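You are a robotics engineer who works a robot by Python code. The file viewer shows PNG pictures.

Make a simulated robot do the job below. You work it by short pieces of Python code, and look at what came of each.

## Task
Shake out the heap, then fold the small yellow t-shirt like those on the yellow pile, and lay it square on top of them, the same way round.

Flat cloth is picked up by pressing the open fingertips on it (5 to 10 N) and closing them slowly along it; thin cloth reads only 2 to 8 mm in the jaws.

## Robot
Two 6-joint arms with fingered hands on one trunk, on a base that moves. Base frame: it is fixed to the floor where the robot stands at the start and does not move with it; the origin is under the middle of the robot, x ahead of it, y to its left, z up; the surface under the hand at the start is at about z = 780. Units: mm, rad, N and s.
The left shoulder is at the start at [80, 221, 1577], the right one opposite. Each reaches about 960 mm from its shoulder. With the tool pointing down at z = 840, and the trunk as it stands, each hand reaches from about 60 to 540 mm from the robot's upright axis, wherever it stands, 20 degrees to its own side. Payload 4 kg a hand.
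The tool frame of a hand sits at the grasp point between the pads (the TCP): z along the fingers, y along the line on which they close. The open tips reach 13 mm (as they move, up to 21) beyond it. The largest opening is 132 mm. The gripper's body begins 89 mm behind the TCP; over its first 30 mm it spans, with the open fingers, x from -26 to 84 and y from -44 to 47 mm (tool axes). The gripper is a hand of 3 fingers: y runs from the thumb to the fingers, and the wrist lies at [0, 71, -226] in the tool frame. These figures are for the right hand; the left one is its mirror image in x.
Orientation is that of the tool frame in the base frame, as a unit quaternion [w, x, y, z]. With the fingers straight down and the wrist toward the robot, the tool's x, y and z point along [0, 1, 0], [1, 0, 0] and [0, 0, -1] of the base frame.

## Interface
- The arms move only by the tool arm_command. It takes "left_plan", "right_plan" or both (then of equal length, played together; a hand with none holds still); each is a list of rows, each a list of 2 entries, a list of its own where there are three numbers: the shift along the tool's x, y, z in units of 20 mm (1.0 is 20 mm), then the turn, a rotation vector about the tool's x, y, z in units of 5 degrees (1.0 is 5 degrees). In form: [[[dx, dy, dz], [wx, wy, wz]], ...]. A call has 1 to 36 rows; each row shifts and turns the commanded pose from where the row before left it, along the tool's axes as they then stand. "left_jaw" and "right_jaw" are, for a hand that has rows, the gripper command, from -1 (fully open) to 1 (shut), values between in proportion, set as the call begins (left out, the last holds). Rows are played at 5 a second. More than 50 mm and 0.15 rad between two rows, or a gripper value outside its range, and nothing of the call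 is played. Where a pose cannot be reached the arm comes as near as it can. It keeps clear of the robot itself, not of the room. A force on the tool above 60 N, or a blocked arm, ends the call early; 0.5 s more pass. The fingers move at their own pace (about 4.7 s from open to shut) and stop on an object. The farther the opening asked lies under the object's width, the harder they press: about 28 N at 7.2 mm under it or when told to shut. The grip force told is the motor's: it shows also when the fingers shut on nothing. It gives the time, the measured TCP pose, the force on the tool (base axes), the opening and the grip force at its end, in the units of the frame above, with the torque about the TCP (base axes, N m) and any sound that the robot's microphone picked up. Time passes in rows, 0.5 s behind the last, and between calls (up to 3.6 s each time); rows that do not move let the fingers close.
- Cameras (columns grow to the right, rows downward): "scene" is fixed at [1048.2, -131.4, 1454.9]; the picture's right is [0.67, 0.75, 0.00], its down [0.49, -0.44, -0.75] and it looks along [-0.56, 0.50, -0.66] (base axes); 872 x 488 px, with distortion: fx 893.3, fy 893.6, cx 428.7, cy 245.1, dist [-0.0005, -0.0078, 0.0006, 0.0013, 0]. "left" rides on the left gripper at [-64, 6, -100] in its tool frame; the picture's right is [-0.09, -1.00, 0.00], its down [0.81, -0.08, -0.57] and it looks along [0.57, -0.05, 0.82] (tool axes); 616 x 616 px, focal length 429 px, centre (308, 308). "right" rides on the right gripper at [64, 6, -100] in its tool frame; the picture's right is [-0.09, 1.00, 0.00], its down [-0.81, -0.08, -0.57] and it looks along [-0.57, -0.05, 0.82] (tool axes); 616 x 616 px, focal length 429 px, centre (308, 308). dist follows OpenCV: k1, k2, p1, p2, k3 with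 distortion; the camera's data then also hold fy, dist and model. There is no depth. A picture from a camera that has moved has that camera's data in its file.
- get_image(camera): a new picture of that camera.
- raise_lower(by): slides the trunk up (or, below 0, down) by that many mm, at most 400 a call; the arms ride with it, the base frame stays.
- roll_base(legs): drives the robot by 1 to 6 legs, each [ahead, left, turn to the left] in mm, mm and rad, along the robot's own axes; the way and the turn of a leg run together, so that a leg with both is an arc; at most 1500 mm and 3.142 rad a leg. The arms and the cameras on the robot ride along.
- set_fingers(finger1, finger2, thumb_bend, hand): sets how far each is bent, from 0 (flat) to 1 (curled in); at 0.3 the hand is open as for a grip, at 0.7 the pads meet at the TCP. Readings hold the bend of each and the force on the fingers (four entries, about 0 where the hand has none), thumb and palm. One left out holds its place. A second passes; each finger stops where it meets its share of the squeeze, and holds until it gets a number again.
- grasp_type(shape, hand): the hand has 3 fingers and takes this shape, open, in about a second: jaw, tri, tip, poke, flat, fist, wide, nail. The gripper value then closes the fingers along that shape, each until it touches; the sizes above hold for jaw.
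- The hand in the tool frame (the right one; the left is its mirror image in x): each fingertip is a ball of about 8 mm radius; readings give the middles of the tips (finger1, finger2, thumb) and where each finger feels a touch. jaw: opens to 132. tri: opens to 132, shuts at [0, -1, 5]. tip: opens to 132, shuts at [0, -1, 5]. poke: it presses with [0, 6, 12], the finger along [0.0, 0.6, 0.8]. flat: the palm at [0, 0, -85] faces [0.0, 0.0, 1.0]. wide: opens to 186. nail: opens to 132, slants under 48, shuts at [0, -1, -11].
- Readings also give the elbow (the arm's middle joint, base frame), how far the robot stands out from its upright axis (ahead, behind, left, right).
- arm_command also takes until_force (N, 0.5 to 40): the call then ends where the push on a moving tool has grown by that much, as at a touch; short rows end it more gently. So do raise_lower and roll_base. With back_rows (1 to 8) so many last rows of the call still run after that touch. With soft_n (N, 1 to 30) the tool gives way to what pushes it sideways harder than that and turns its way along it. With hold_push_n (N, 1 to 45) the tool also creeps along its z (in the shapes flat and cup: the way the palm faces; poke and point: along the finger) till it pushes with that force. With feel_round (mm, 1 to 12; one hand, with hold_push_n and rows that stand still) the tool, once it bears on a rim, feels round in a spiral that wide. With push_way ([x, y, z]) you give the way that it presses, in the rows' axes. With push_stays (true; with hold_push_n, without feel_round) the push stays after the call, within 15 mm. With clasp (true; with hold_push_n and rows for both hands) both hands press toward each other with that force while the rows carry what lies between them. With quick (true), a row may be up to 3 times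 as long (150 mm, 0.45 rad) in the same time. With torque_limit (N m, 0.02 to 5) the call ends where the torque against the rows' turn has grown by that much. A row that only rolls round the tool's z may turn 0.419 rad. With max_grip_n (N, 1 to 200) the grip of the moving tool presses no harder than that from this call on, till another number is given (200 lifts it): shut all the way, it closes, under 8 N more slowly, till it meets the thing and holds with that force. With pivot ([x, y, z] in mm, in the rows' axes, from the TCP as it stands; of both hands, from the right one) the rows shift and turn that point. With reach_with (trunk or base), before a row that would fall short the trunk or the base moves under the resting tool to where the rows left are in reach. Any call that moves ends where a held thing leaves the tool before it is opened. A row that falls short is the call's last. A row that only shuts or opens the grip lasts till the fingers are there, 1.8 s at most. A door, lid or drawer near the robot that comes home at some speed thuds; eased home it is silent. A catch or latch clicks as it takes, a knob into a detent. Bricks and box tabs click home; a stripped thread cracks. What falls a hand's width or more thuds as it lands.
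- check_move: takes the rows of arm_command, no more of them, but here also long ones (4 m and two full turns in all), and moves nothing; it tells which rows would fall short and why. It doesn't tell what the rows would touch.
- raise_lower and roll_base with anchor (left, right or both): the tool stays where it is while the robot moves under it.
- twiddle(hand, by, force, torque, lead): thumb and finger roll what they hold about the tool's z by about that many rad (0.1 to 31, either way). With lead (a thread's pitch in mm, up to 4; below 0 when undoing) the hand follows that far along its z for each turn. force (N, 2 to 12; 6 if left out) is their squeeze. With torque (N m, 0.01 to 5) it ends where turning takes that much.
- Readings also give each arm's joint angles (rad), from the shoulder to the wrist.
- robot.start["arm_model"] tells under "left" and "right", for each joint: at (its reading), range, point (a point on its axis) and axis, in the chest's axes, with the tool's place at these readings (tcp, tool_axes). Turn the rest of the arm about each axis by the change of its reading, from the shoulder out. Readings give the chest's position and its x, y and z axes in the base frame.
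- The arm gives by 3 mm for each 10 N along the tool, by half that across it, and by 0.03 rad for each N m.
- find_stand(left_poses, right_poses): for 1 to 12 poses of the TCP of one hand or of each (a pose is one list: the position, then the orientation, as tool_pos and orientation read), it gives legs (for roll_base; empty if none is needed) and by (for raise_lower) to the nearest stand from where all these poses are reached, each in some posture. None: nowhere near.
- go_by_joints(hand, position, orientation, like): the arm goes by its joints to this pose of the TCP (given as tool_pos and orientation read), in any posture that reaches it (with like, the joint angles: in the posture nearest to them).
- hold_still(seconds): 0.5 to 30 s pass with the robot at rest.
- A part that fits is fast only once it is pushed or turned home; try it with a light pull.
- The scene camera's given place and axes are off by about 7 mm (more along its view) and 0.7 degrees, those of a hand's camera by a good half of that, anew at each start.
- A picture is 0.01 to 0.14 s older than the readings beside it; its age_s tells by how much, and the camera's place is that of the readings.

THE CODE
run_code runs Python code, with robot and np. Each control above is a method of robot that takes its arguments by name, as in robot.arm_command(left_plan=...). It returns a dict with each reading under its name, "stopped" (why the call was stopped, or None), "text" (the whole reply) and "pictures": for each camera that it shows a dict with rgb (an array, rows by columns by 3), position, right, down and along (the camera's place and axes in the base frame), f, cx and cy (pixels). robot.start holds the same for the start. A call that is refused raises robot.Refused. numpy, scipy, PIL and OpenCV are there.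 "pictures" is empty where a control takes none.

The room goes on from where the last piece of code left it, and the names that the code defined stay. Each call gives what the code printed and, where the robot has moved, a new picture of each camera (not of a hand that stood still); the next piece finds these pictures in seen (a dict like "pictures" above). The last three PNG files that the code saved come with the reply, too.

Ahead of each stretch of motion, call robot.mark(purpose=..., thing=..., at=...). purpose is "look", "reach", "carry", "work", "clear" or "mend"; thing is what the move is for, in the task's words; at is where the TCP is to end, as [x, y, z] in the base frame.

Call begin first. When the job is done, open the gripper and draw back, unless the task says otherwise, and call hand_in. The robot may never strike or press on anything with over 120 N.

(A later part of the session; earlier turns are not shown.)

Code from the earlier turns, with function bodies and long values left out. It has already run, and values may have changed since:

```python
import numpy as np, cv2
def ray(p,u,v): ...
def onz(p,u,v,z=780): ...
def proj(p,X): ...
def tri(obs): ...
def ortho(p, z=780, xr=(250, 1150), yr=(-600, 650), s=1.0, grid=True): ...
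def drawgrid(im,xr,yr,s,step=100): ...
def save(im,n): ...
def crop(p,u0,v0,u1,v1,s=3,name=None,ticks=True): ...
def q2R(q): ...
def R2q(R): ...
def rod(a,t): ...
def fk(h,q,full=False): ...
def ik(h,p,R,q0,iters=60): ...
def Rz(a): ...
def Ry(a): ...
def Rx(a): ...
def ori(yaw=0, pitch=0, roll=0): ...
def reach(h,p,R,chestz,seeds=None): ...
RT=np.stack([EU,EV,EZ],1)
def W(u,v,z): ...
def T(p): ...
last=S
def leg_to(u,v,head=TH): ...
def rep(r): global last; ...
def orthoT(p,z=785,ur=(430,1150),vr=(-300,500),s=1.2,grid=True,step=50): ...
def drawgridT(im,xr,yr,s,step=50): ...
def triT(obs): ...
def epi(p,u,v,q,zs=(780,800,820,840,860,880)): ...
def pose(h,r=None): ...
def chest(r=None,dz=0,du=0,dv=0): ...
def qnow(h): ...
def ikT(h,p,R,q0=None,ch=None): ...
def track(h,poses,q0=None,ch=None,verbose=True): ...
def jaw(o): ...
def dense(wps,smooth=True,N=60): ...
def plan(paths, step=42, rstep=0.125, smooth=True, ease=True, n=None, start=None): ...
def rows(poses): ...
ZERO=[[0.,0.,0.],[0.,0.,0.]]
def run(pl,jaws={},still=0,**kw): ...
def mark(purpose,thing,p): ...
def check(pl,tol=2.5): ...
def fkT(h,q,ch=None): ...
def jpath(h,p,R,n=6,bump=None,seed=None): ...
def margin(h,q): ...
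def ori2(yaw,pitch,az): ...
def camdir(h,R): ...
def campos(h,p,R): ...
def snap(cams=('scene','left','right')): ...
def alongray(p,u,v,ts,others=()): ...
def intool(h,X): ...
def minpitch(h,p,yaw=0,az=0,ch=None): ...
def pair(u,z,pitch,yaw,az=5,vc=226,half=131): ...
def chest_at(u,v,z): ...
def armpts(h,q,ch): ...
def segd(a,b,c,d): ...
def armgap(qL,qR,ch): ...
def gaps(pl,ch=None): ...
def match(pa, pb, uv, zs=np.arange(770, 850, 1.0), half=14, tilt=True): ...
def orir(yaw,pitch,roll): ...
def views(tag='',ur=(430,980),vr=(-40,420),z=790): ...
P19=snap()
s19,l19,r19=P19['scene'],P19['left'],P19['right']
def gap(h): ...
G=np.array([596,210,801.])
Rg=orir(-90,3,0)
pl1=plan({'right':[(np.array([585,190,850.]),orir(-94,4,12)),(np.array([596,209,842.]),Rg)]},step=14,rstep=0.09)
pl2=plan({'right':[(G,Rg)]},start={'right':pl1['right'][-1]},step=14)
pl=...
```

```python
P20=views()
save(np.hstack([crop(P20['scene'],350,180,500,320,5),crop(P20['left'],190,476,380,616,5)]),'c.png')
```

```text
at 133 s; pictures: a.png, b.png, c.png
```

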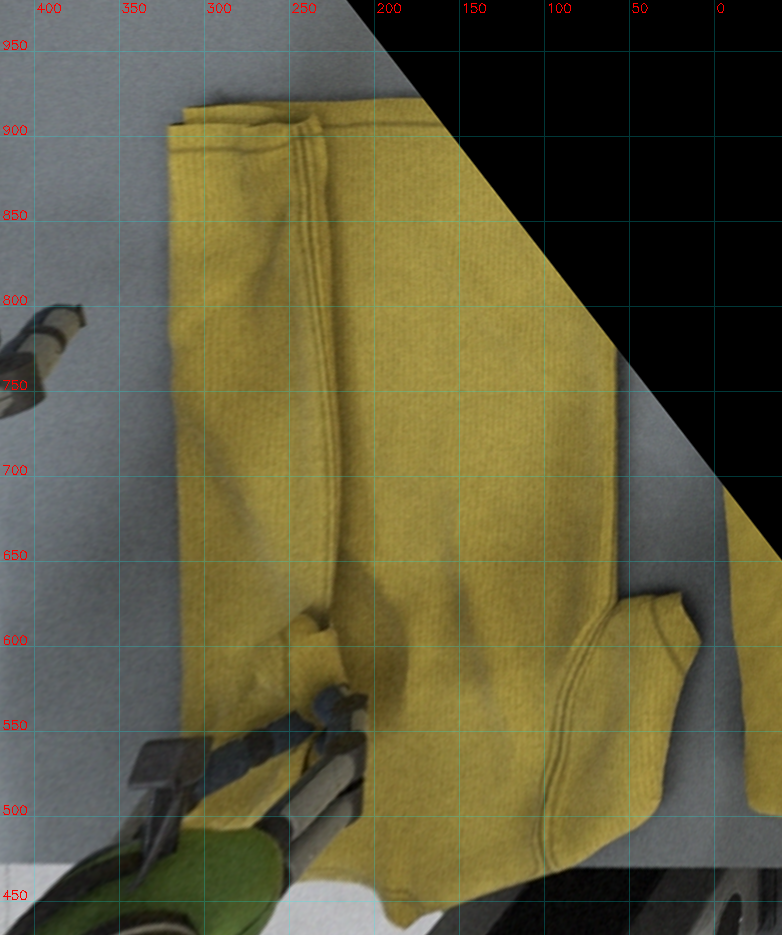

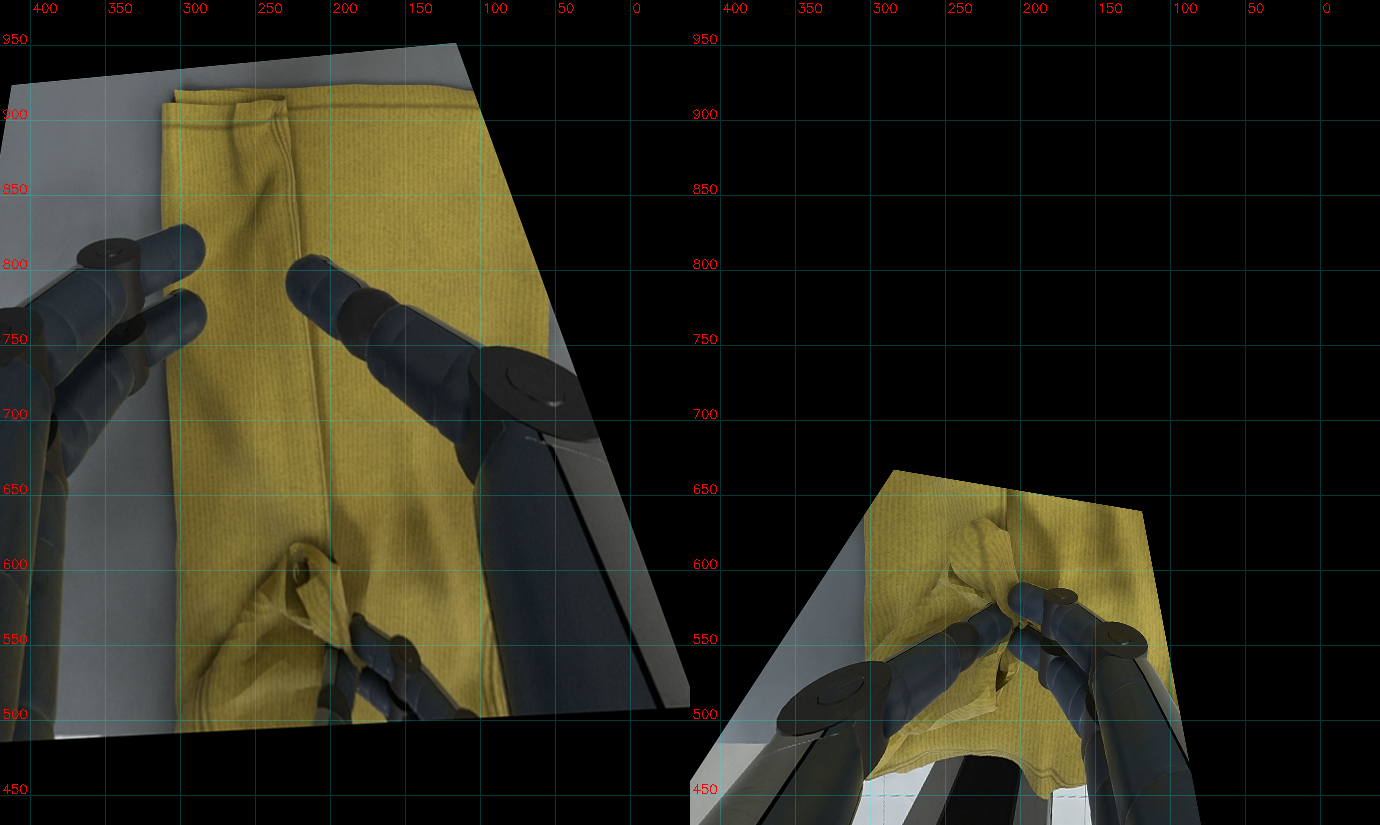

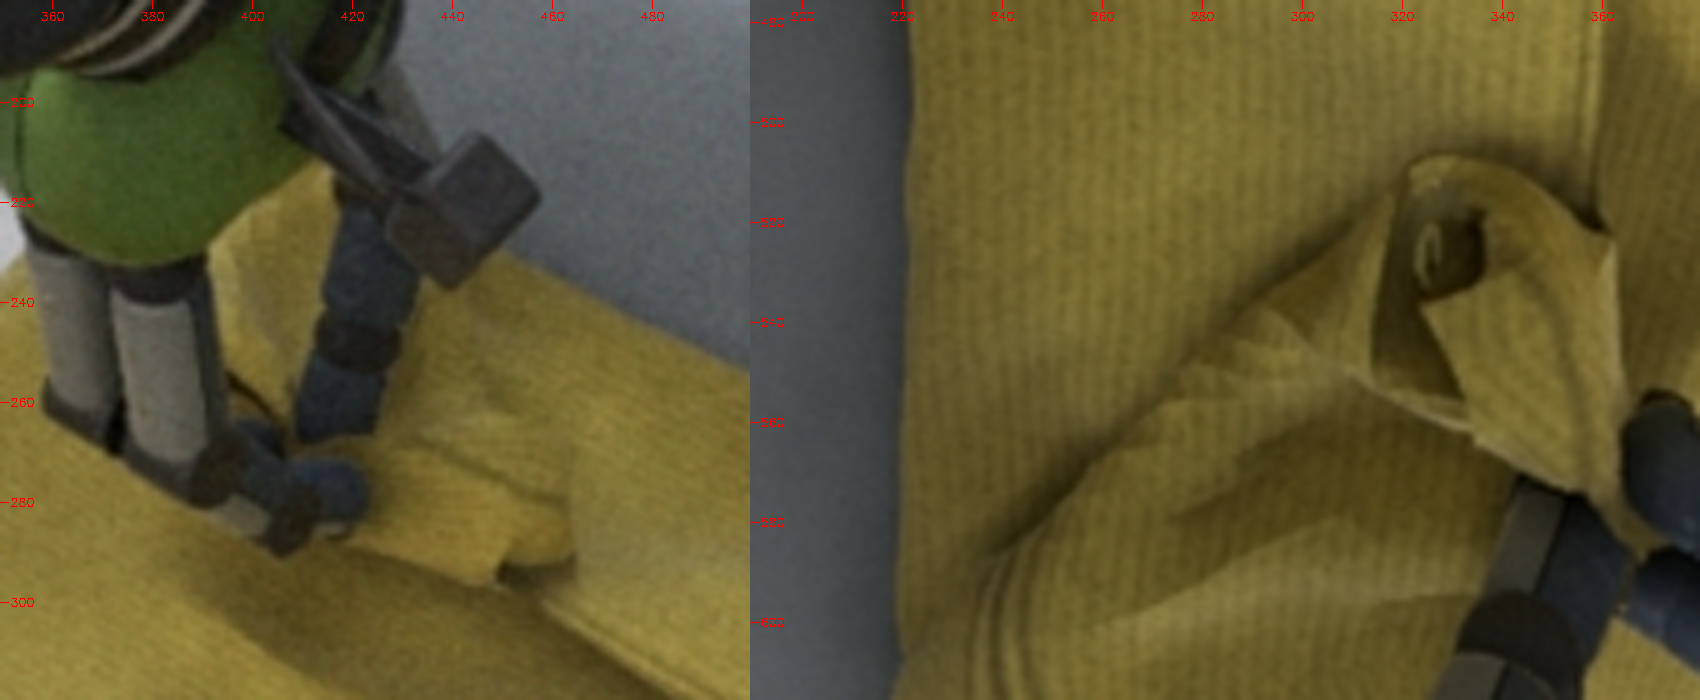

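```python
pl=plan({'right':[(np.array([588,222,832.]),orir(-92,4,18)),(np.array([592,218,812.]),orir(-90,3,24))]},step=12,rstep=0.09)
if check(pl):
    mark('mend','small yellow t-shirt',[592,218,812])
    run(pl)
    pl1=plan({'right':[(np.array([591,208,811.]),orir(-90,3,24)),(np.array([588,180,812.]),orir(-90,3,24))]},n=5,ease=False)
    pl2=plan({'right':[(np.array([586,168,835.]),orir(-90,3,18)),(np.array([590,190,885.]),orir(-90,4,0))]},start={'right':pl1['right'][-1]},step=25)
    pl={'right':pl1['right']+pl2['right'][1:]}
    if check(pl):
        mark('clear','small yellow t-shirt',[590,190,885])
        run(pl,{'right':24})
        P21=snap()
        crop(P21['right'],90,20,370,400,2.8,'a.png');crop(P21['scene'],350,180,500,320,6,'b.png');crop(P21['left'],195,470,385,616,5,'c.png')
```

```text
right maxerr 0.1 bad [] qend [ 0.12 -0.15  1.87  1.13 -1.7   1.63] min [ 0.03 -0.18  1.87  0.88 -1.7   1.63] max [ 0.12 -0.15  2.04  1.13 -1.67  1.78] maxstep 0.08
6 rows; every row is in reach
right fingertips at the last pose, as now bent (base frame): [[556.0, 322.0, 807.0], [532.0, 318.0, 804.0], [542.0, 331.0, 812.0]]
t 134.4 stopped None
left uvz [834.9 260.3 925.5] F [0.3, 0.0, -1.4] open 25.7 grip 0.1 q [-0.39  0.56  1.4   0.56 -1.47  1.95]
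right uvz [592.4 217.6 812.5] F [0.6, 1.2, 0.9] open 0.0 grip 28.0 q [ 0.13 -0.16  1.89  1.14 -1.7   1.62]
base uv [176.3 323.5] head -0.09 chest z 1350.4
right off [ 0.4 -0.4  0.5] 0.6 deg
right maxerr 0.1 bad [] qend [-0.06 -0.09  2.18  0.73 -1.87  1.91] min [-0.06 -0.15  1.86  0.73 -1.87  1.58] max [ 0.24 -0.09  2.18  1.14 -1.7   1.91] maxstep 0.12
10 rows; every row is in reach
right fingertips at the last pose, as now bent (base frame): [[559.0, 293.0, 881.0], [535.0, 288.0, 878.0], [545.0, 303.0, 881.0]]
t 137.1 stopped None
left uvz [835.  260.2 925.5] F [0.5, -0.1, -1.5] open 25.7 grip 0.0 q [-0.39  0.56  1.4   0.56 -1.47  1.95]
right uvz [590.5 190.4 885.7] F [-0.6, -0.3, -0.4] open 25.1 grip 0.1 q [-0.06 -0.1   2.2   0.73 -1.87  1.92]
base uv [176.3 323.5] head -0.09 chest z 1350.4
right off [0.5 0.4 0.7] 0.3 deg
at 137 s; pictures: scene, right, a.png, b.png, c.png
```

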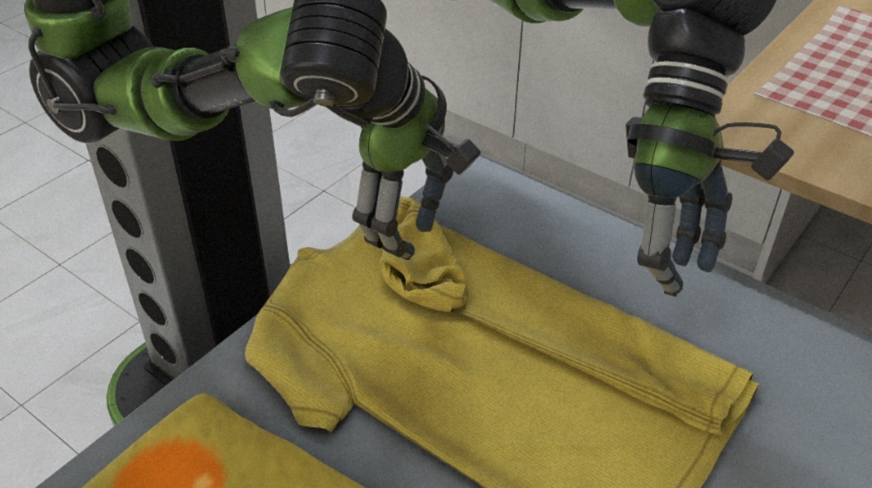

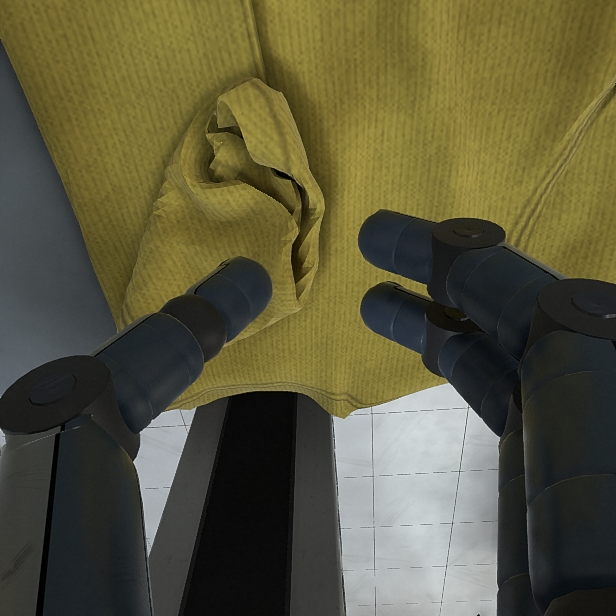

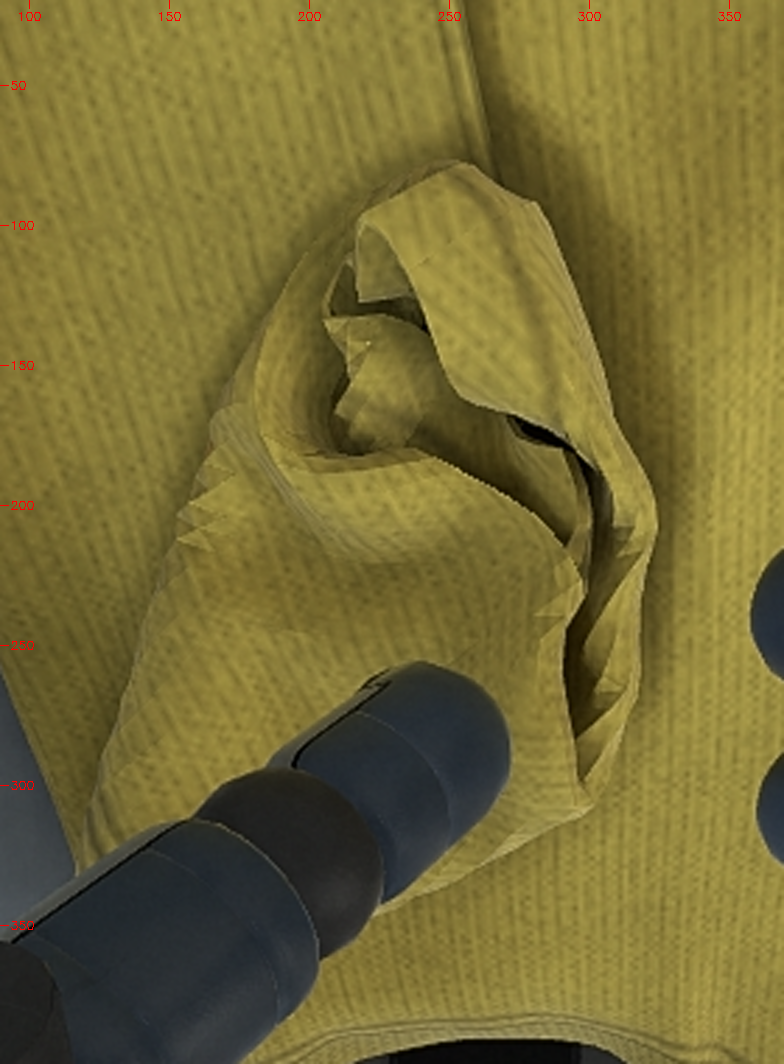

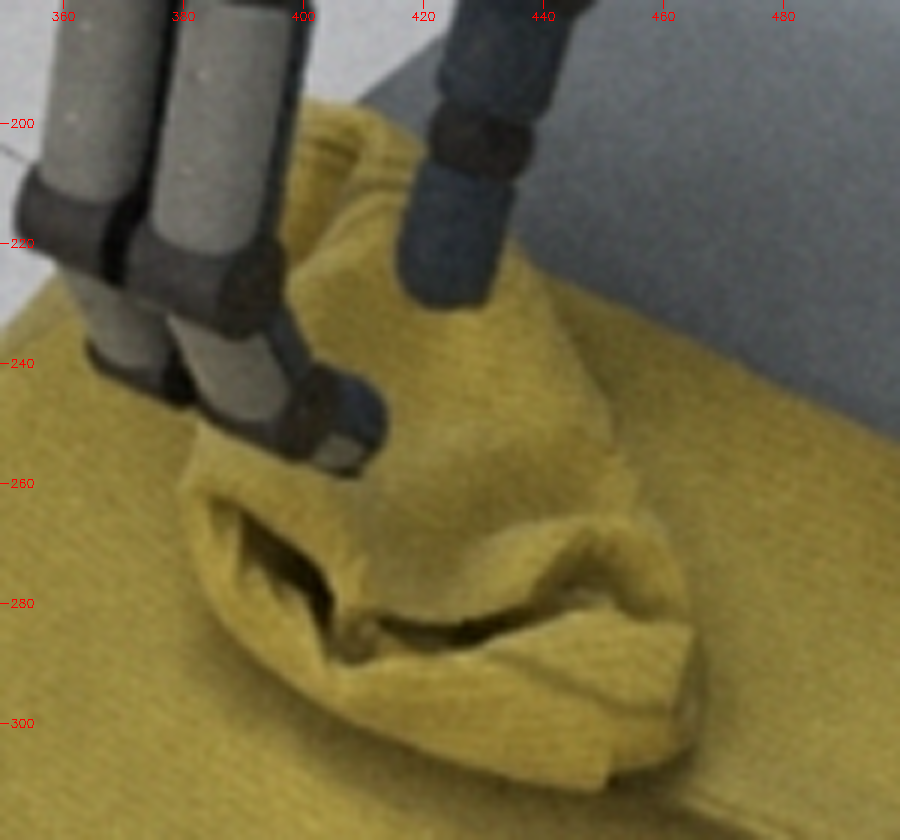

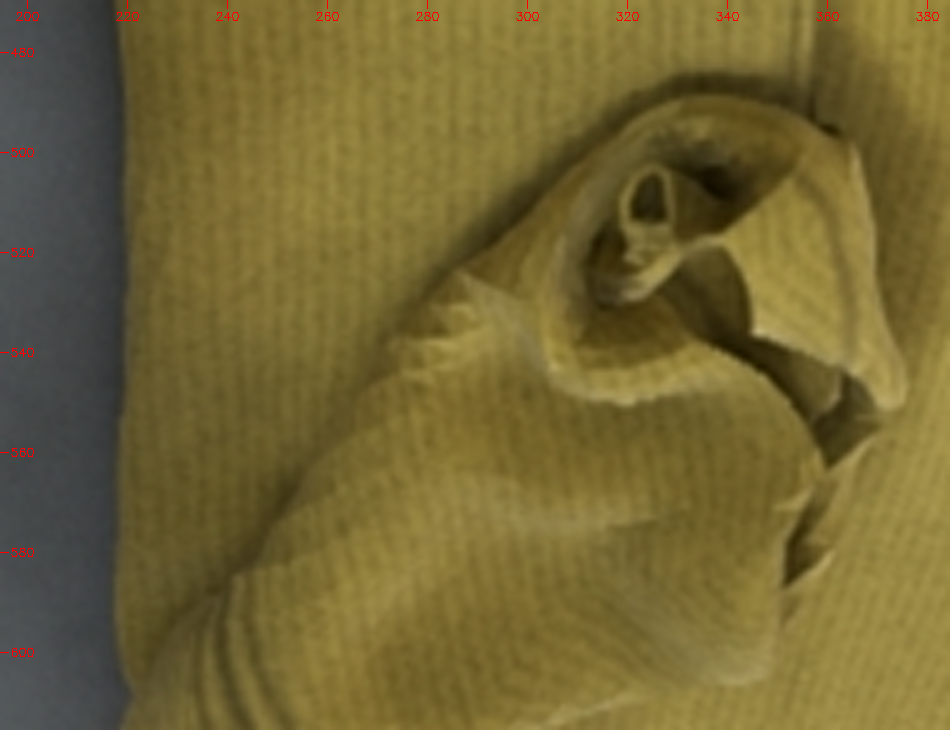

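```python
def heightmap(ps,ur,vr,zs=np.arange(778,860,2.0),s=1.0,sig=5):
    us=np.arange(ur[1],ur[0],-1/s); vs=np.arange(vr[1],vr[0],-1/s);V,U=np.meshgrid(vs,us)
    G=[cv2.GaussianBlur(cv2.cvtColor(p['rgb'],cv2.COLOR_RGB2GRAY).astype('float32'),(0,0),0.8) for p in ps]
    B=lambda a:cv2.GaussianBlur(a,(0,0),sig*s)
    sc_=[]
    for z in zs:
        P=np.stack([U,V,np.full_like(U,z)],-1)@RT.T;I=[]
        for p,g in zip(ps,G):
            uv,_=proj(p,P);a=cv2.remap(g,uv[...,0].astype('f'),uv[...,1].astype('f'),1);a=cv2.GaussianBlur(a,(0,0),1.0*s);I.append(a-B(a))
        t=0;n=0
        for i in range(len(I)):
            for j in range(i):
                t=t+B(I[i]*I[j])/np.sqrt((B(I[i]**2)+1)*(B(I[j]**2)+1));n+=1
        sc_.append(t/n)
    sc_=np.array(sc_);return zs[sc_.argmax(0)],sc_.max(0),us,vs
s21,l21,r21=P21['scene'],P21['left'],P21['right']
print('wall corner',triT([(r21,255,163),(l21,345,536),(s21,450,282)]),triT([(r21,255,163),(l21,345,536)]))
print('wall end',triT([(r21,218,100),(l21,340,518)]),triT([(r21,218,100),(s21,464,284)]))
print('top-side tip',triT([(r21,300,308),(l21,348,605),(s21,381,260)]))
print('lip',triT([(r21,297,230),(l21,359,563),(s21,408,281)]))
for a,b in ((r21,l21),(r21,s21)):
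    H,C,us,vs=heightmap([a,b],(520,650),(170,320))
    print('    ',' '.join('%4d'%v for v in vs[::10]))
    for i in range(0,len(us),10): print('%4d'%us[i],' '.join('%4d'%H[i,j] if C[i,j]>0.5 else '   .' for j in range(0,len(vs),10)))
save(np.hstack([orthoT(l21,z=790,ur=(430,980),vr=(0,380),s=1.6),orthoT(r21,z=810,ur=(480,680),vr=(150,330),s=4.4,step=10)]),'a.png')
```

```text
wall corner (array([616.9, 213.3, 819.1]), array([5.9, 3.9, 5.3])) (array([610.1, 211. , 808.3]), array([0.4, 0.4]))
wall end (array([635.3, 219. , 816.3]), array([1.2, 1.2])) (array([636. , 217.9, 828.2]), array([0.3, 0.3]))
top-side tip (array([542.1, 201. , 815.2]), array([1.6, 3. , 4.3]))
lip (array([580.6, 197.7, 810.4]), array([0.5, 3.7, 3.6]))
      320  310  300  290  280  270  260  250  240  230  220  210  200  190  180
 650    .  814  788  792  790  788  786  786  786  790  790  792  794  786  790
 640    .  826  790  794    .    .  834    .  790  790  790  794  796  786  784
 630  786  790  792  832    .  788    .  794    .    .  822  814  796  808  784
 620  790  790  792  794  792  842  796  796  798  800  820  810  808  804  802
 610  790  790  792  794  838  840  796  778  802  800  798  808  808  808  800
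 600  790  790  792  794  836  798  798  800  806  806  802  800    .  806  794
 590  788  790  792  794  832  800  800  802  804  804  802  800  802  804  790
 580  790  792  792  794  806  804  798  808  800  802  802  800  800  802    .
 570  790  792  792  826  806  806  810  836  806  844    .  812  810  810    .
 560  790  792  792    .  810  830  808  836  838    .    .    .  810  810  782
 550  790  792  792    .    .  828  832  834    .    .    .    .    .    .  780
 540  812  792  816    .  824  828  830    .    .    .  792    .    .    .    .
 530  812  812  792  818  822    .    .    .  806  806    .    .    .    .    .
      320  310  300  290  280  270  260  250  240  230  220  210  200  190  180
 650  790  790    .    .    .    .    .    .  802  800  802  802  800  798  798
 640  790    .    .    .  818    .    .    .  800  810  818  806  808  798  798
 630    .    .    .  818  820    .    .  788  800    .    .  830  806  802  796
 620    .    .    .  820  820  826  778  822  824  816    .  800  824  802  802
 610    .    .    .  820  820  826  816  822  824  816  816  822  824  802  800
 600    .    .    .  820  820    .  818  822  824  822  822  818    .  802  802
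 590    .    .    .  822  822  824  826  828  820  822  822  818    .    .  852
 580    .    .  818  820  820  824  824  854  858    .    .  816  788  778  802
 570    .    .  816  818  820  824  854  858  858    .    .  816  814    .  800
 560  828    .  846  854  858  816  850  848    .    .  836  826  816    .  800
 550  834  836  842  852  858  786  836    .    .    .  822  782  782  854  802
 540  824  832  840  850  794  820  826    .  818  822  790  790  786    .  852
 530  818  830  834  782    .    .    .  796  816    .  790    .    .    .    .
at 137 s; pictures: a.png
```

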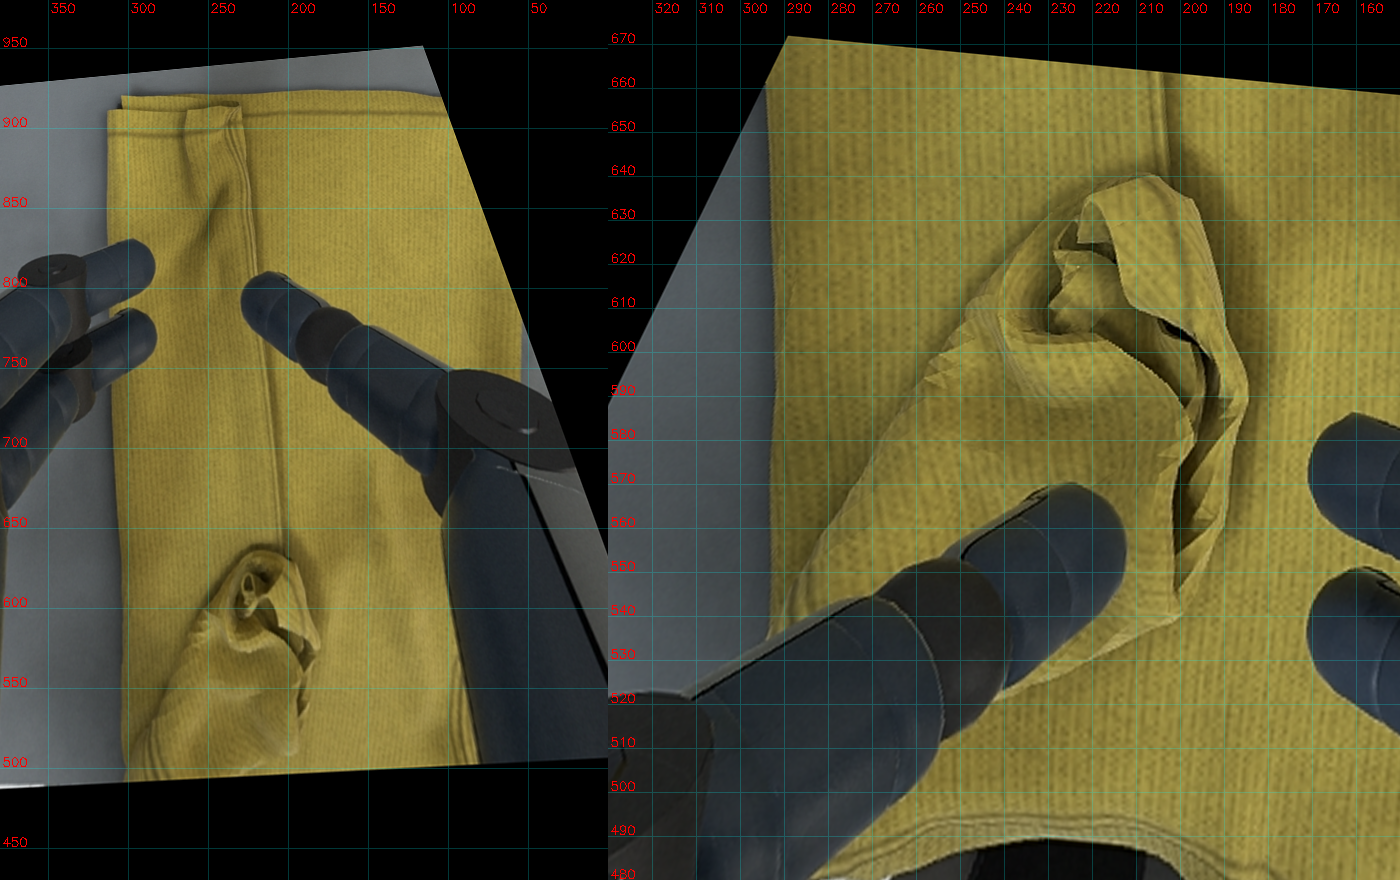

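```python
DV=196
pLp=np.array([550,58+DV,872.]);pRp=np.array([866,55+DV,866.])
RLn=ori2(90,3,0);RRf=ori2(-90,8,0)
wl=[(np.array([720,360,925.]),ori2(90,10,0)),(np.array([585,340,900.]),ori2(90,6,0)),(pLp,RLn)]
wr=[(np.array([660,140,890.]),ori2(-90,6,0)),(np.array([800,190,880.]),ori2(-90,8,0)),(pRp,RRf)]
pl=plan({'left':wl,'right':wr})
print(gaps(pl))
if check(pl):
    mark('reach','small yellow t-shirt',[866,55,866])
    run(pl,{'left':30,'right':30})
    Pa=snap(('right','left'))
    rep(robot.roll_base(legs=[leg_to(176,323.5-DV)]))
    P22=views(vr=(-100,360))
```

```text
[235, 251, 245, 243, 238, 224, 213, 220, 243, 241, 205, 163, 141]
left maxerr 0.1 bad [] qend [-0.65 -0.01  2.05  0.51 -1.54  2.32] min [-0.65 -0.06  1.37  0.51 -1.75  1.94] max [-0.25  0.57  2.17  0.64 -1.46  2.32] maxstep 0.13
right maxerr 0.2 bad [] qend [-0.14  0.6   1.16  0.67 -1.52  1.71] min [-0.14 -0.09  1.16  0.67 -1.94  1.71] max [ 0.08  0.6   2.18  0.76 -1.52  1.92] maxstep 0.15
12 rows; every row is in reach
left fingertips at the last pose, as now bent (base frame): [[503.0, 371.0, 866.0], [480.0, 366.0, 865.0], [499.0, 328.0, 866.0]]
right fingertips at the last pose, as now bent (base frame): [[822.0, 387.0, 861.0], [798.0, 382.0, 858.0], [802.0, 425.0, 860.0]]
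t 140.6 stopped None
left uvz [550.  254.5 870.5] F [0.4, 0.2, -0.5] open 31.4 grip 0.0 q [-0.67 -0.02  2.06  0.5  -1.54  2.33]
right uvz [864.9 252.3 864. ] F [-0.2, -0.3, 0.5] open 29.7 grip 0.0 q [-0.14  0.58  1.19  0.67 -1.54  1.72]
base uv [176.3 323.5] head -0.09 chest z 1350.4
left off [-0.   0.5 -1.5] 0.2 deg
right off [-1.1  1.3 -2. ] 0.4 deg
t 142.7 stopped None
left uvz [549.8  58.6 870.7] F [0.2, -0.3, -0.7] open 31.4 grip 0.0 q [-0.67 -0.02  2.06  0.5  -1.54  2.33]
right uvz [865.8  56.5 863.9] F [-0.2, 0.2, 0.3] open 29.7 grip 0.0 q [-0.14  0.58  1.19  0.67 -1.54  1.71]
base uv [177.  128.6] head 0.03 chest z 1350.4
at 143 s; pictures: scene, right, left, a.png, b.png
```

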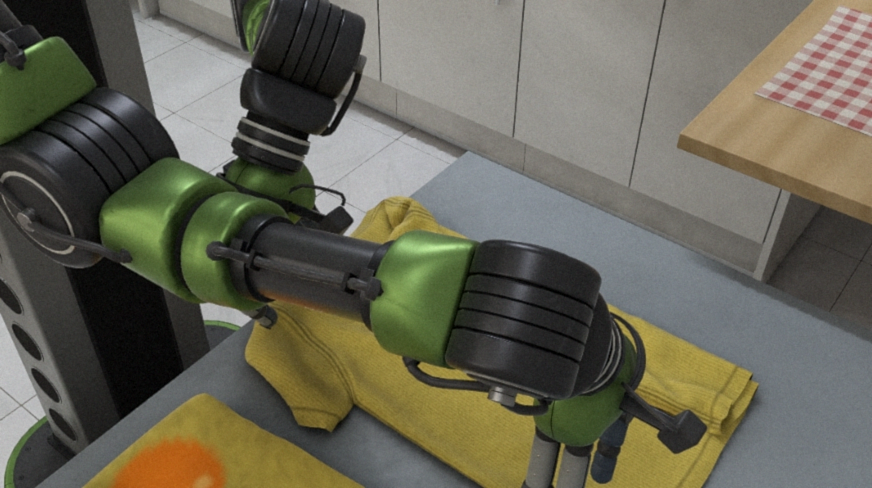

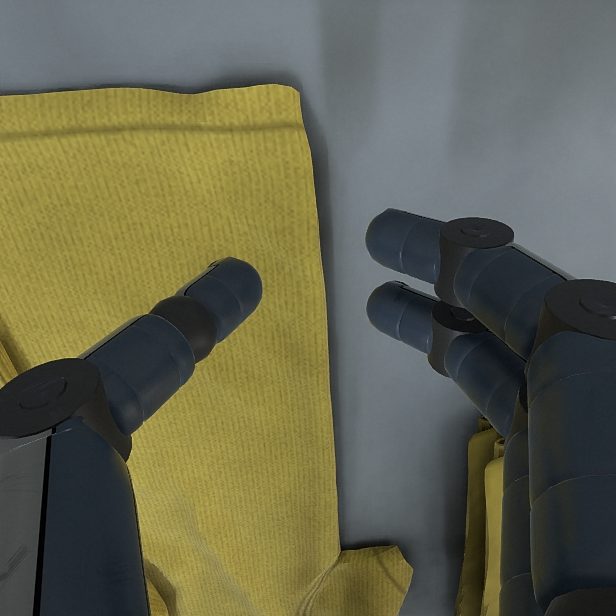

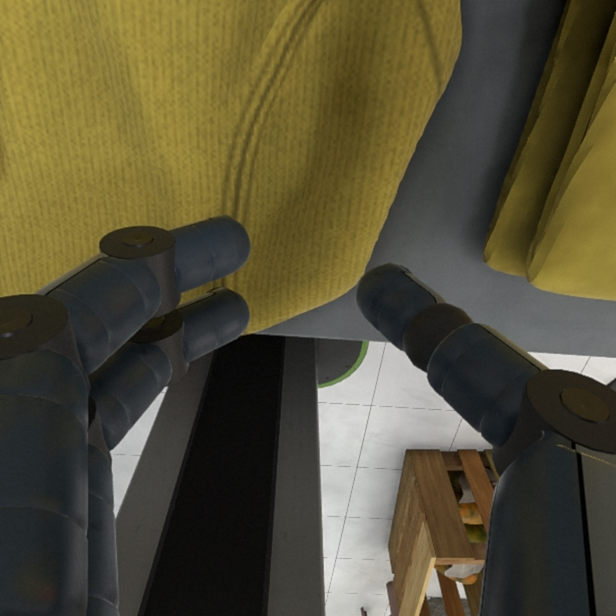

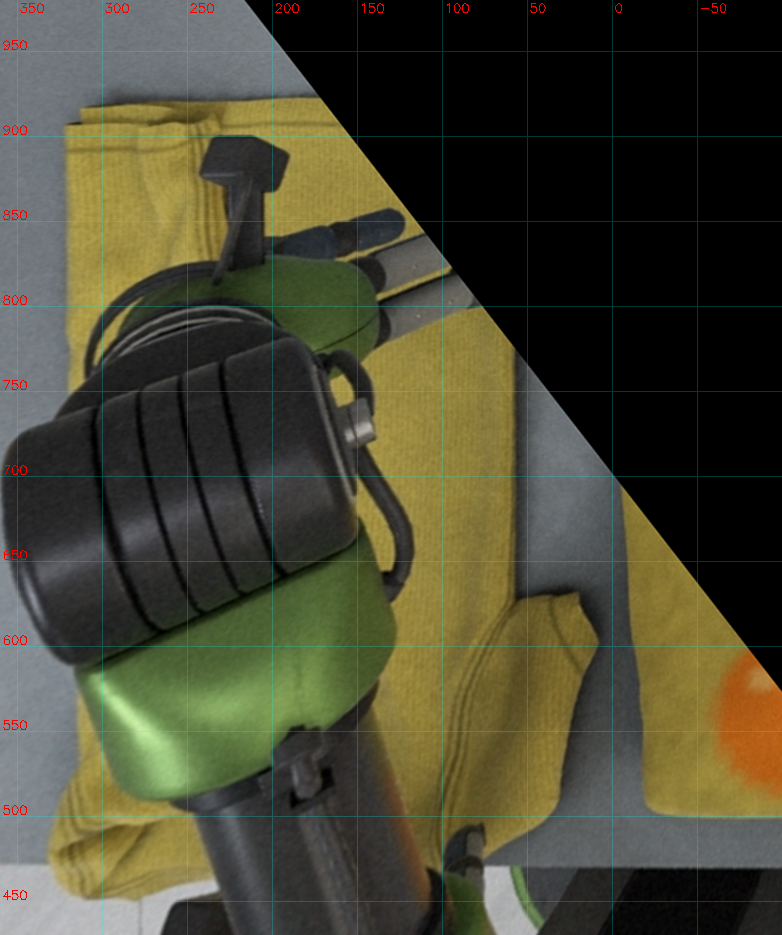

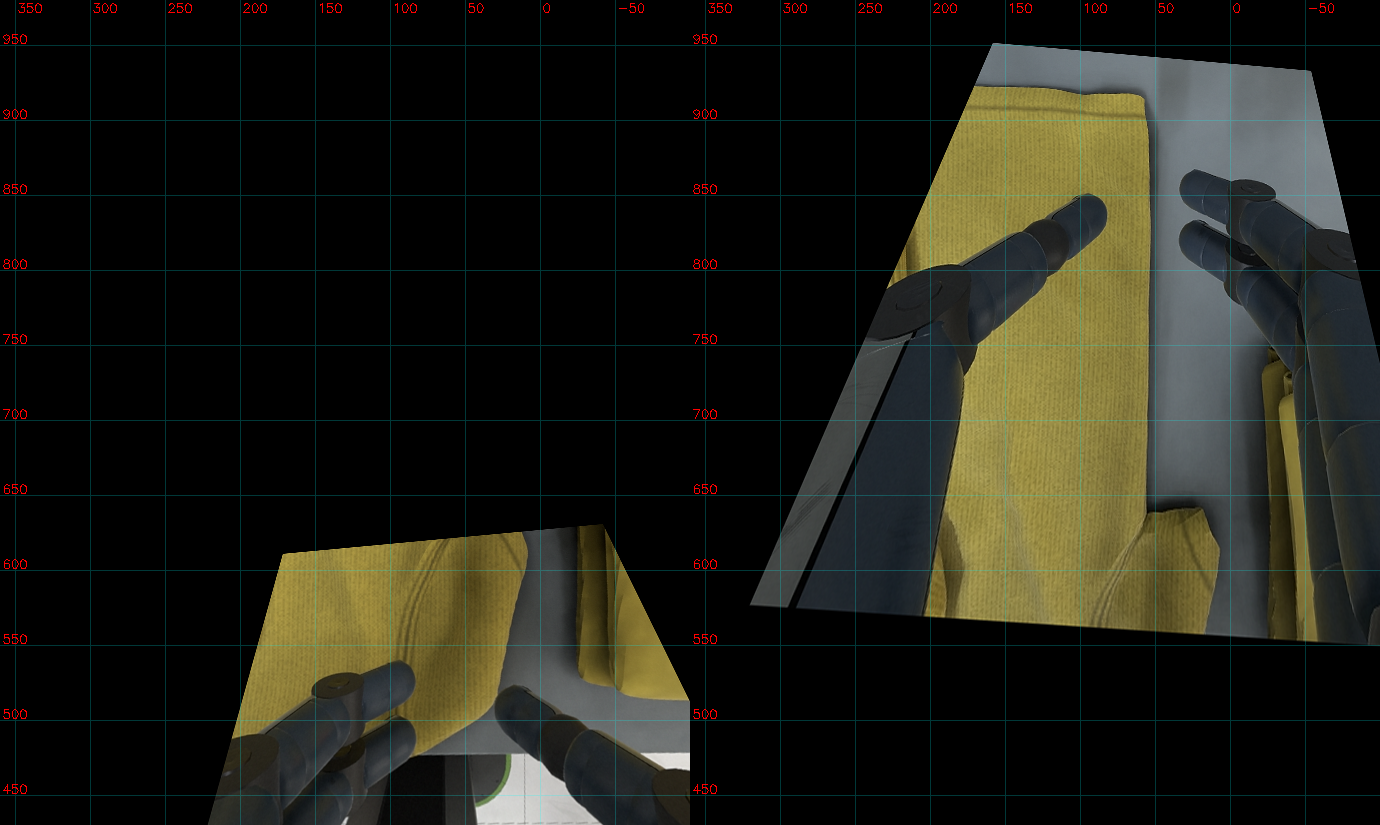

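```python
gR=np.array([868,59,795.]);gL=np.array([548,28,796.]);RRf=ori2(-90,5,0);RLn=ori2(90,2,0)
pl=plan({'right':[(np.array([868,58,826.]),RRf),(gR,RRf)],'left':[(np.array([548,30,834.]),RLn),(gL,RLn)]},step=18)
print(gaps(pl))
if check(pl):
    mark('reach','small yellow t-shirt',gR)
    run(pl)
    pa=snap(('left','right'));save(np.hstack([pa['left']['rgb'],pa['right']['rgb']]),'a.png')
    mark('work','small yellow t-shirt',[868,70,822])
    r=rep(robot.arm_command(left_plan=[ZERO]*7,right_plan=[ZERO]*7,left_jaw=1.0,right_jaw=1.0,hold_push_n=6))
    print('gaps',gap('left'),gap('right'))
    pl=plan({'right':[(np.array([868,62,810.]),RRf),(np.array([868,72,826.]),orir(-90,6,-2))],'left':[(np.array([548,32,815.]),RLn),(np.array([548,46,845.]),orir(90,2,-3))]},step=16)
    if min(gap('left'),gap('right'))>5 and check(pl):
        run(pl);print('gaps',gap('left'),gap('right'))
```

```text
[141, 136, 127, 126, 133, 142, 147]
right maxerr 0.1 bad [] qend [-0.14  0.66  0.86  0.69 -1.37  1.59] min [-0.14  0.6   0.86  0.67 -1.53  1.59] max [-0.14  0.66  1.16  0.69 -1.37  1.7 ] maxstep 0.07
left maxerr 0.1 bad [] qend [-0.72 -0.01  1.82  0.51 -1.32  2.27] min [-0.72 -0.01  1.82  0.49 -1.54  2.27] max [-0.66  0.01  2.05  0.51 -1.32  2.33] maxstep 0.05
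6 rows; every row is in reach
left fingertips at the last pose, as now bent (base frame): [[542.0, 151.0, 791.0], [518.0, 147.0, 790.0], [538.0, 103.0, 792.0]]
right fingertips at the last pose, as now bent (base frame): [[859.0, 195.0, 791.0], [835.0, 191.0, 789.0], [839.0, 239.0, 791.0]]
t 144.3 stopped None
left uvz [548.   28.8 797.1] F [0.0, -0.2, 3.0] open 31.4 grip 0.1 q [-0.73 -0.01  1.83  0.49 -1.33  2.28]
right uvz [867.8  59.6 795.9] F [0.0, 0.1, 1.5] open 29.7 grip 0.0 q [-0.14  0.63  0.91  0.69 -1.39  1.61]
base uv [177.  128.6] head 0.03 chest z 1350.5
right off [-0.2  0.6  0.9] 0.3 deg
left off [0.  0.8 1.1] 0.3 deg
t 147.7 stopped None
left uvz [548.3  29.2 796.6] F [1.2, 0.7, 6.0] open 0.0 grip 28.3 q [-0.72 -0.01  1.83  0.5  -1.32  2.28]
right uvz [868.1  59.9 795.8] F [-0.1, -1.7, 6.2] open 0.0 grip 28.1 q [-0.14  0.64  0.9   0.69 -1.38  1.6 ]
base uv [177.  128.6] head 0.03 chest z 1350.4
gaps 11.5 10.6
right maxerr 0.1 bad [] qend [-0.17  0.64  0.98  0.64 -1.42  1.67] min [-0.17  0.64  0.85  0.64 -1.42  1.59] max [-0.14  0.66  0.98  0.69 -1.37  1.67] maxstep 0.03
left maxerr 0.1 bad [] qend [-0.66 -0.03  1.98  0.56 -1.44  2.29] min [-0.71 -0.03  1.82  0.5  -1.44  2.27] max [-0.66 -0.    1.98  0.56 -1.33  2.29] maxstep 0.04
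5 rows; every row is in reach
left fingertips at the last pose, as now bent (base frame): [[541.0, 153.0, 837.0], [517.0, 149.0, 837.0], [531.0, 139.0, 839.0]]
right fingertips at the last pose, as now bent (base frame): [[854.0, 226.0, 819.0], [830.0, 220.0, 818.0], [840.0, 232.0, 820.0]]
t 149.8 stopped None
left uvz [547.5  45.3 842.1] F [0.5, -0.5, -1.0] open 0.0 grip 27.7 q [-0.67 -0.04  1.99  0.56 -1.42  2.29]
right uvz [868.   72.4 823.6] F [-0.4, -0.3, -0.2] open 0.0 grip 28.3 q [-0.17  0.62  1.02  0.65 -1.44  1.68]
base uv [177.  128.6] head 0.03 chest z 1350.4
right off [ 0.   0.4 -2.4] 0.3 deg
left off [-0.5 -0.7 -2.9] 0.3 deg
gaps 11.5 9.8
at 150 s; pictures: scene, right, left, a.png
```

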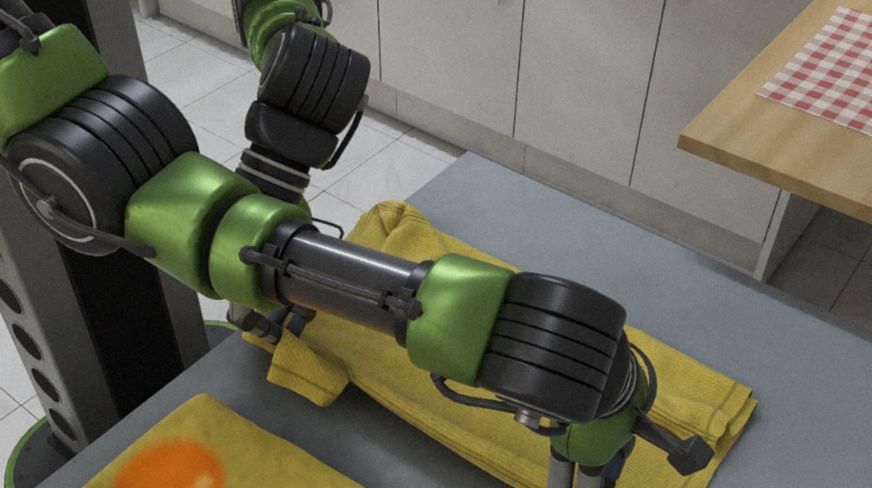

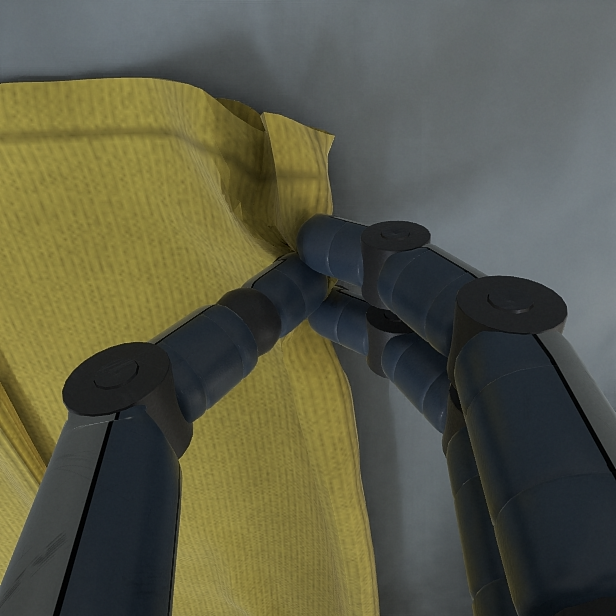

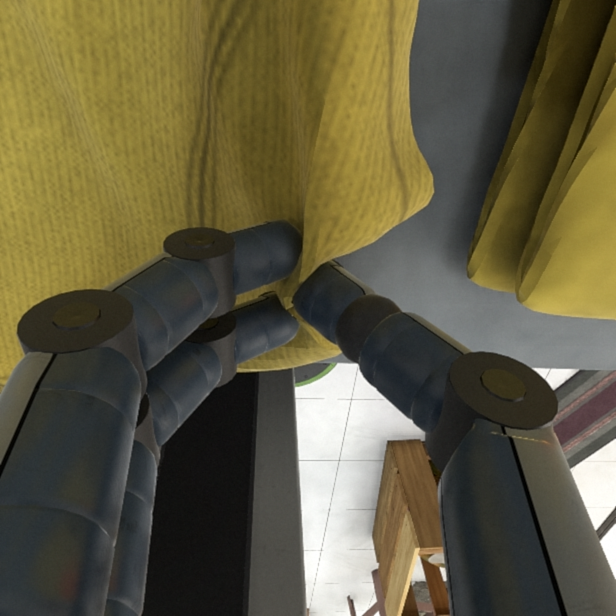

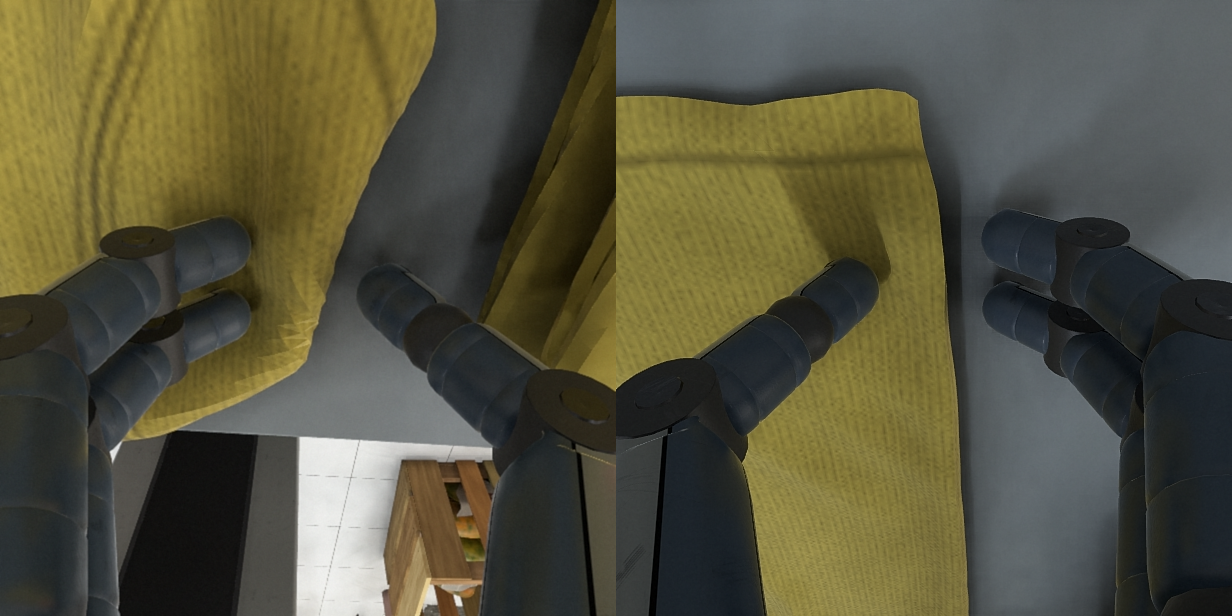

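```python
P23=snap()
ia=orthoT(P22['scene'],z=790,ur=(430,980),vr=(130,380),s=1.8,step=25);ib=orthoT(P23['scene'],z=790,ur=(430,980),vr=(130,380),s=1.8,step=25);ic=orthoT(P23['right'],z=790,ur=(430,980),vr=(0,250),s=1.8,step=25)
save(np.hstack([ia,ib,ic]),'a.png')
```

```text
at 150 s; pictures: a.png
```

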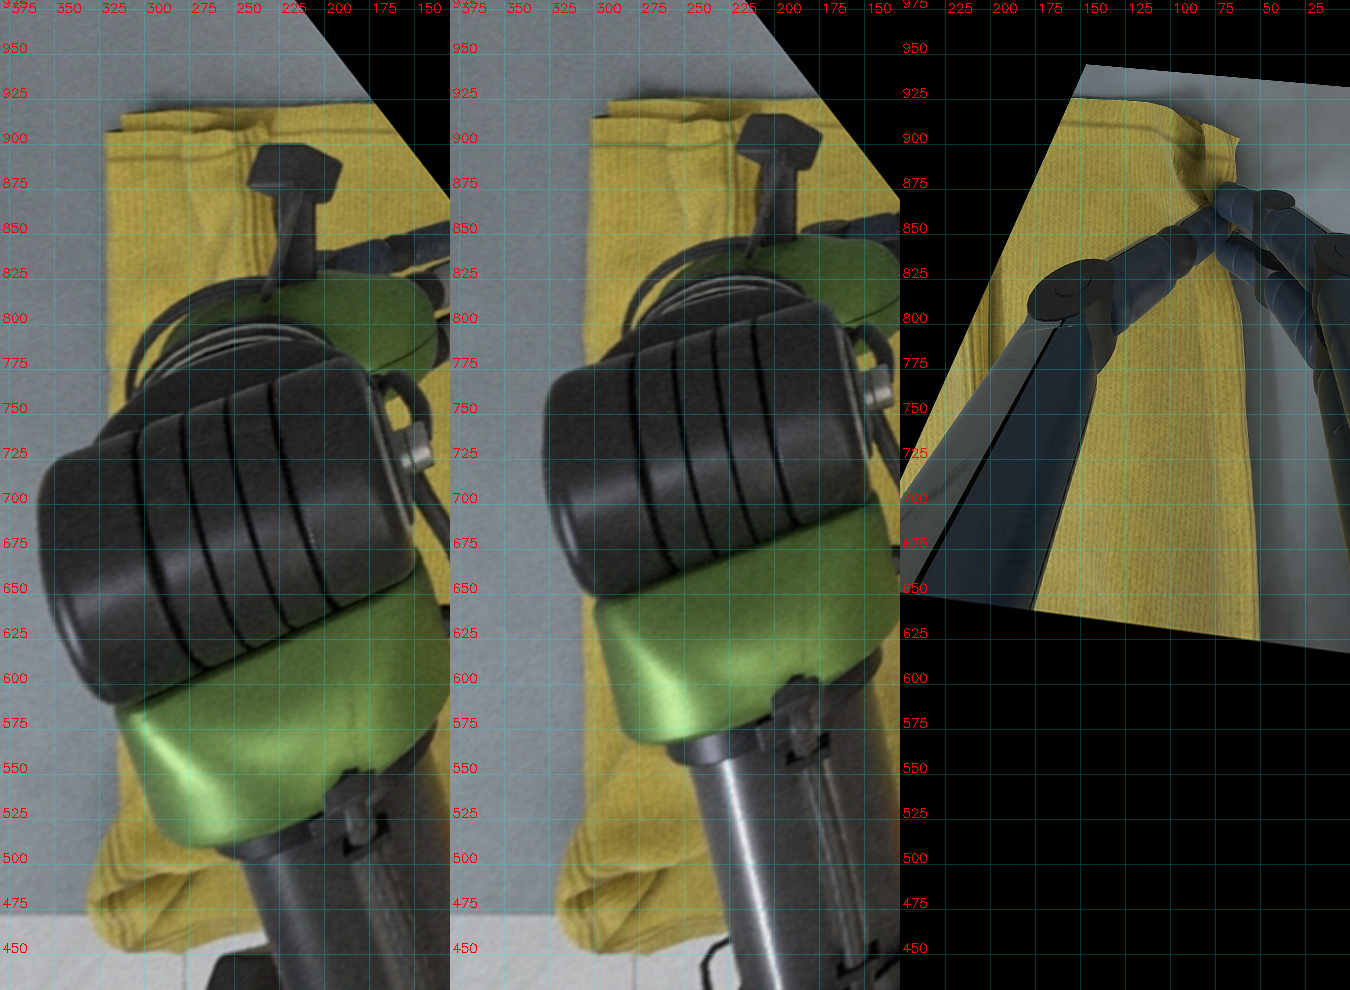

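```python
wr=[([868,92,836],orir(-90,10,-10)),([868,116,837],orir(-90,16,-24)),([868,142,825],orir(-90,20,-36))]
wl=[([548,80,866],orir(90,3,-14)),([548,125,868],orir(90,4,-36)),([548,174,842],orir(90,5,-55))]
pl=plan({'left':[(np.array(a,float),b) for a,b in wl],'right':[(np.array(a,float),b) for a,b in wr]},step=20,rstep=0.09)
print(gaps(pl))
if check(pl):
    mark('work','small yellow t-shirt',wr[-1][0])
    run(pl)
    P24=views(vr=(0,360))
```

```text
[136, 140, 151, 164, 174, 183, 192, 199, 206, 216, 226, 238, 243]
left maxerr 0.0 bad [] qend [ 0.18 -0.26  1.75  1.65 -1.7   1.45] min [-0.66 -0.28  1.75  0.56 -1.7   1.45] max [ 0.18 -0.03  2.1   1.65 -1.39  2.28] maxstep 0.11
right maxerr 0.2 bad [] qend [-0.51  0.72  0.8  -0.05 -1.24  1.88] min [-0.51  0.62  0.8  -0.05 -1.42  1.67] max [-0.17  0.72  1.06  0.65 -1.24  1.88] maxstep 0.08
12 rows; every row is in reach
left fingertips at the last pose, as now bent (base frame): [[519.0, 273.0, 834.0], [496.0, 268.0, 833.0], [509.0, 264.0, 843.0]]
right fingertips at the last pose, as now bent (base frame): [[842.0, 294.0, 826.0], [820.0, 286.0, 820.0], [829.0, 298.0, 819.0]]
t 153.5 stopped None
left uvz [548.4 173.7 842.2] F [0.7, -0.8, -0.8] open 0.0 grip 28.8 q [ 0.18 -0.28  1.77  1.65 -1.69  1.45]
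right uvz [867.9 141.3 824.7] F [-2.0, -2.5, 0.5] open 0.0 grip 28.0 q [-0.52  0.7   0.84 -0.05 -1.26  1.88]
base uv [177.  128.6] head 0.03 chest z 1350.4
left off [ 0.4 -0.3  0.2] 0.3 deg
right off [-0.1 -0.7 -0.3] 0.3 deg
at 153 s; pictures: scene, right, left, a.png, b.png
```

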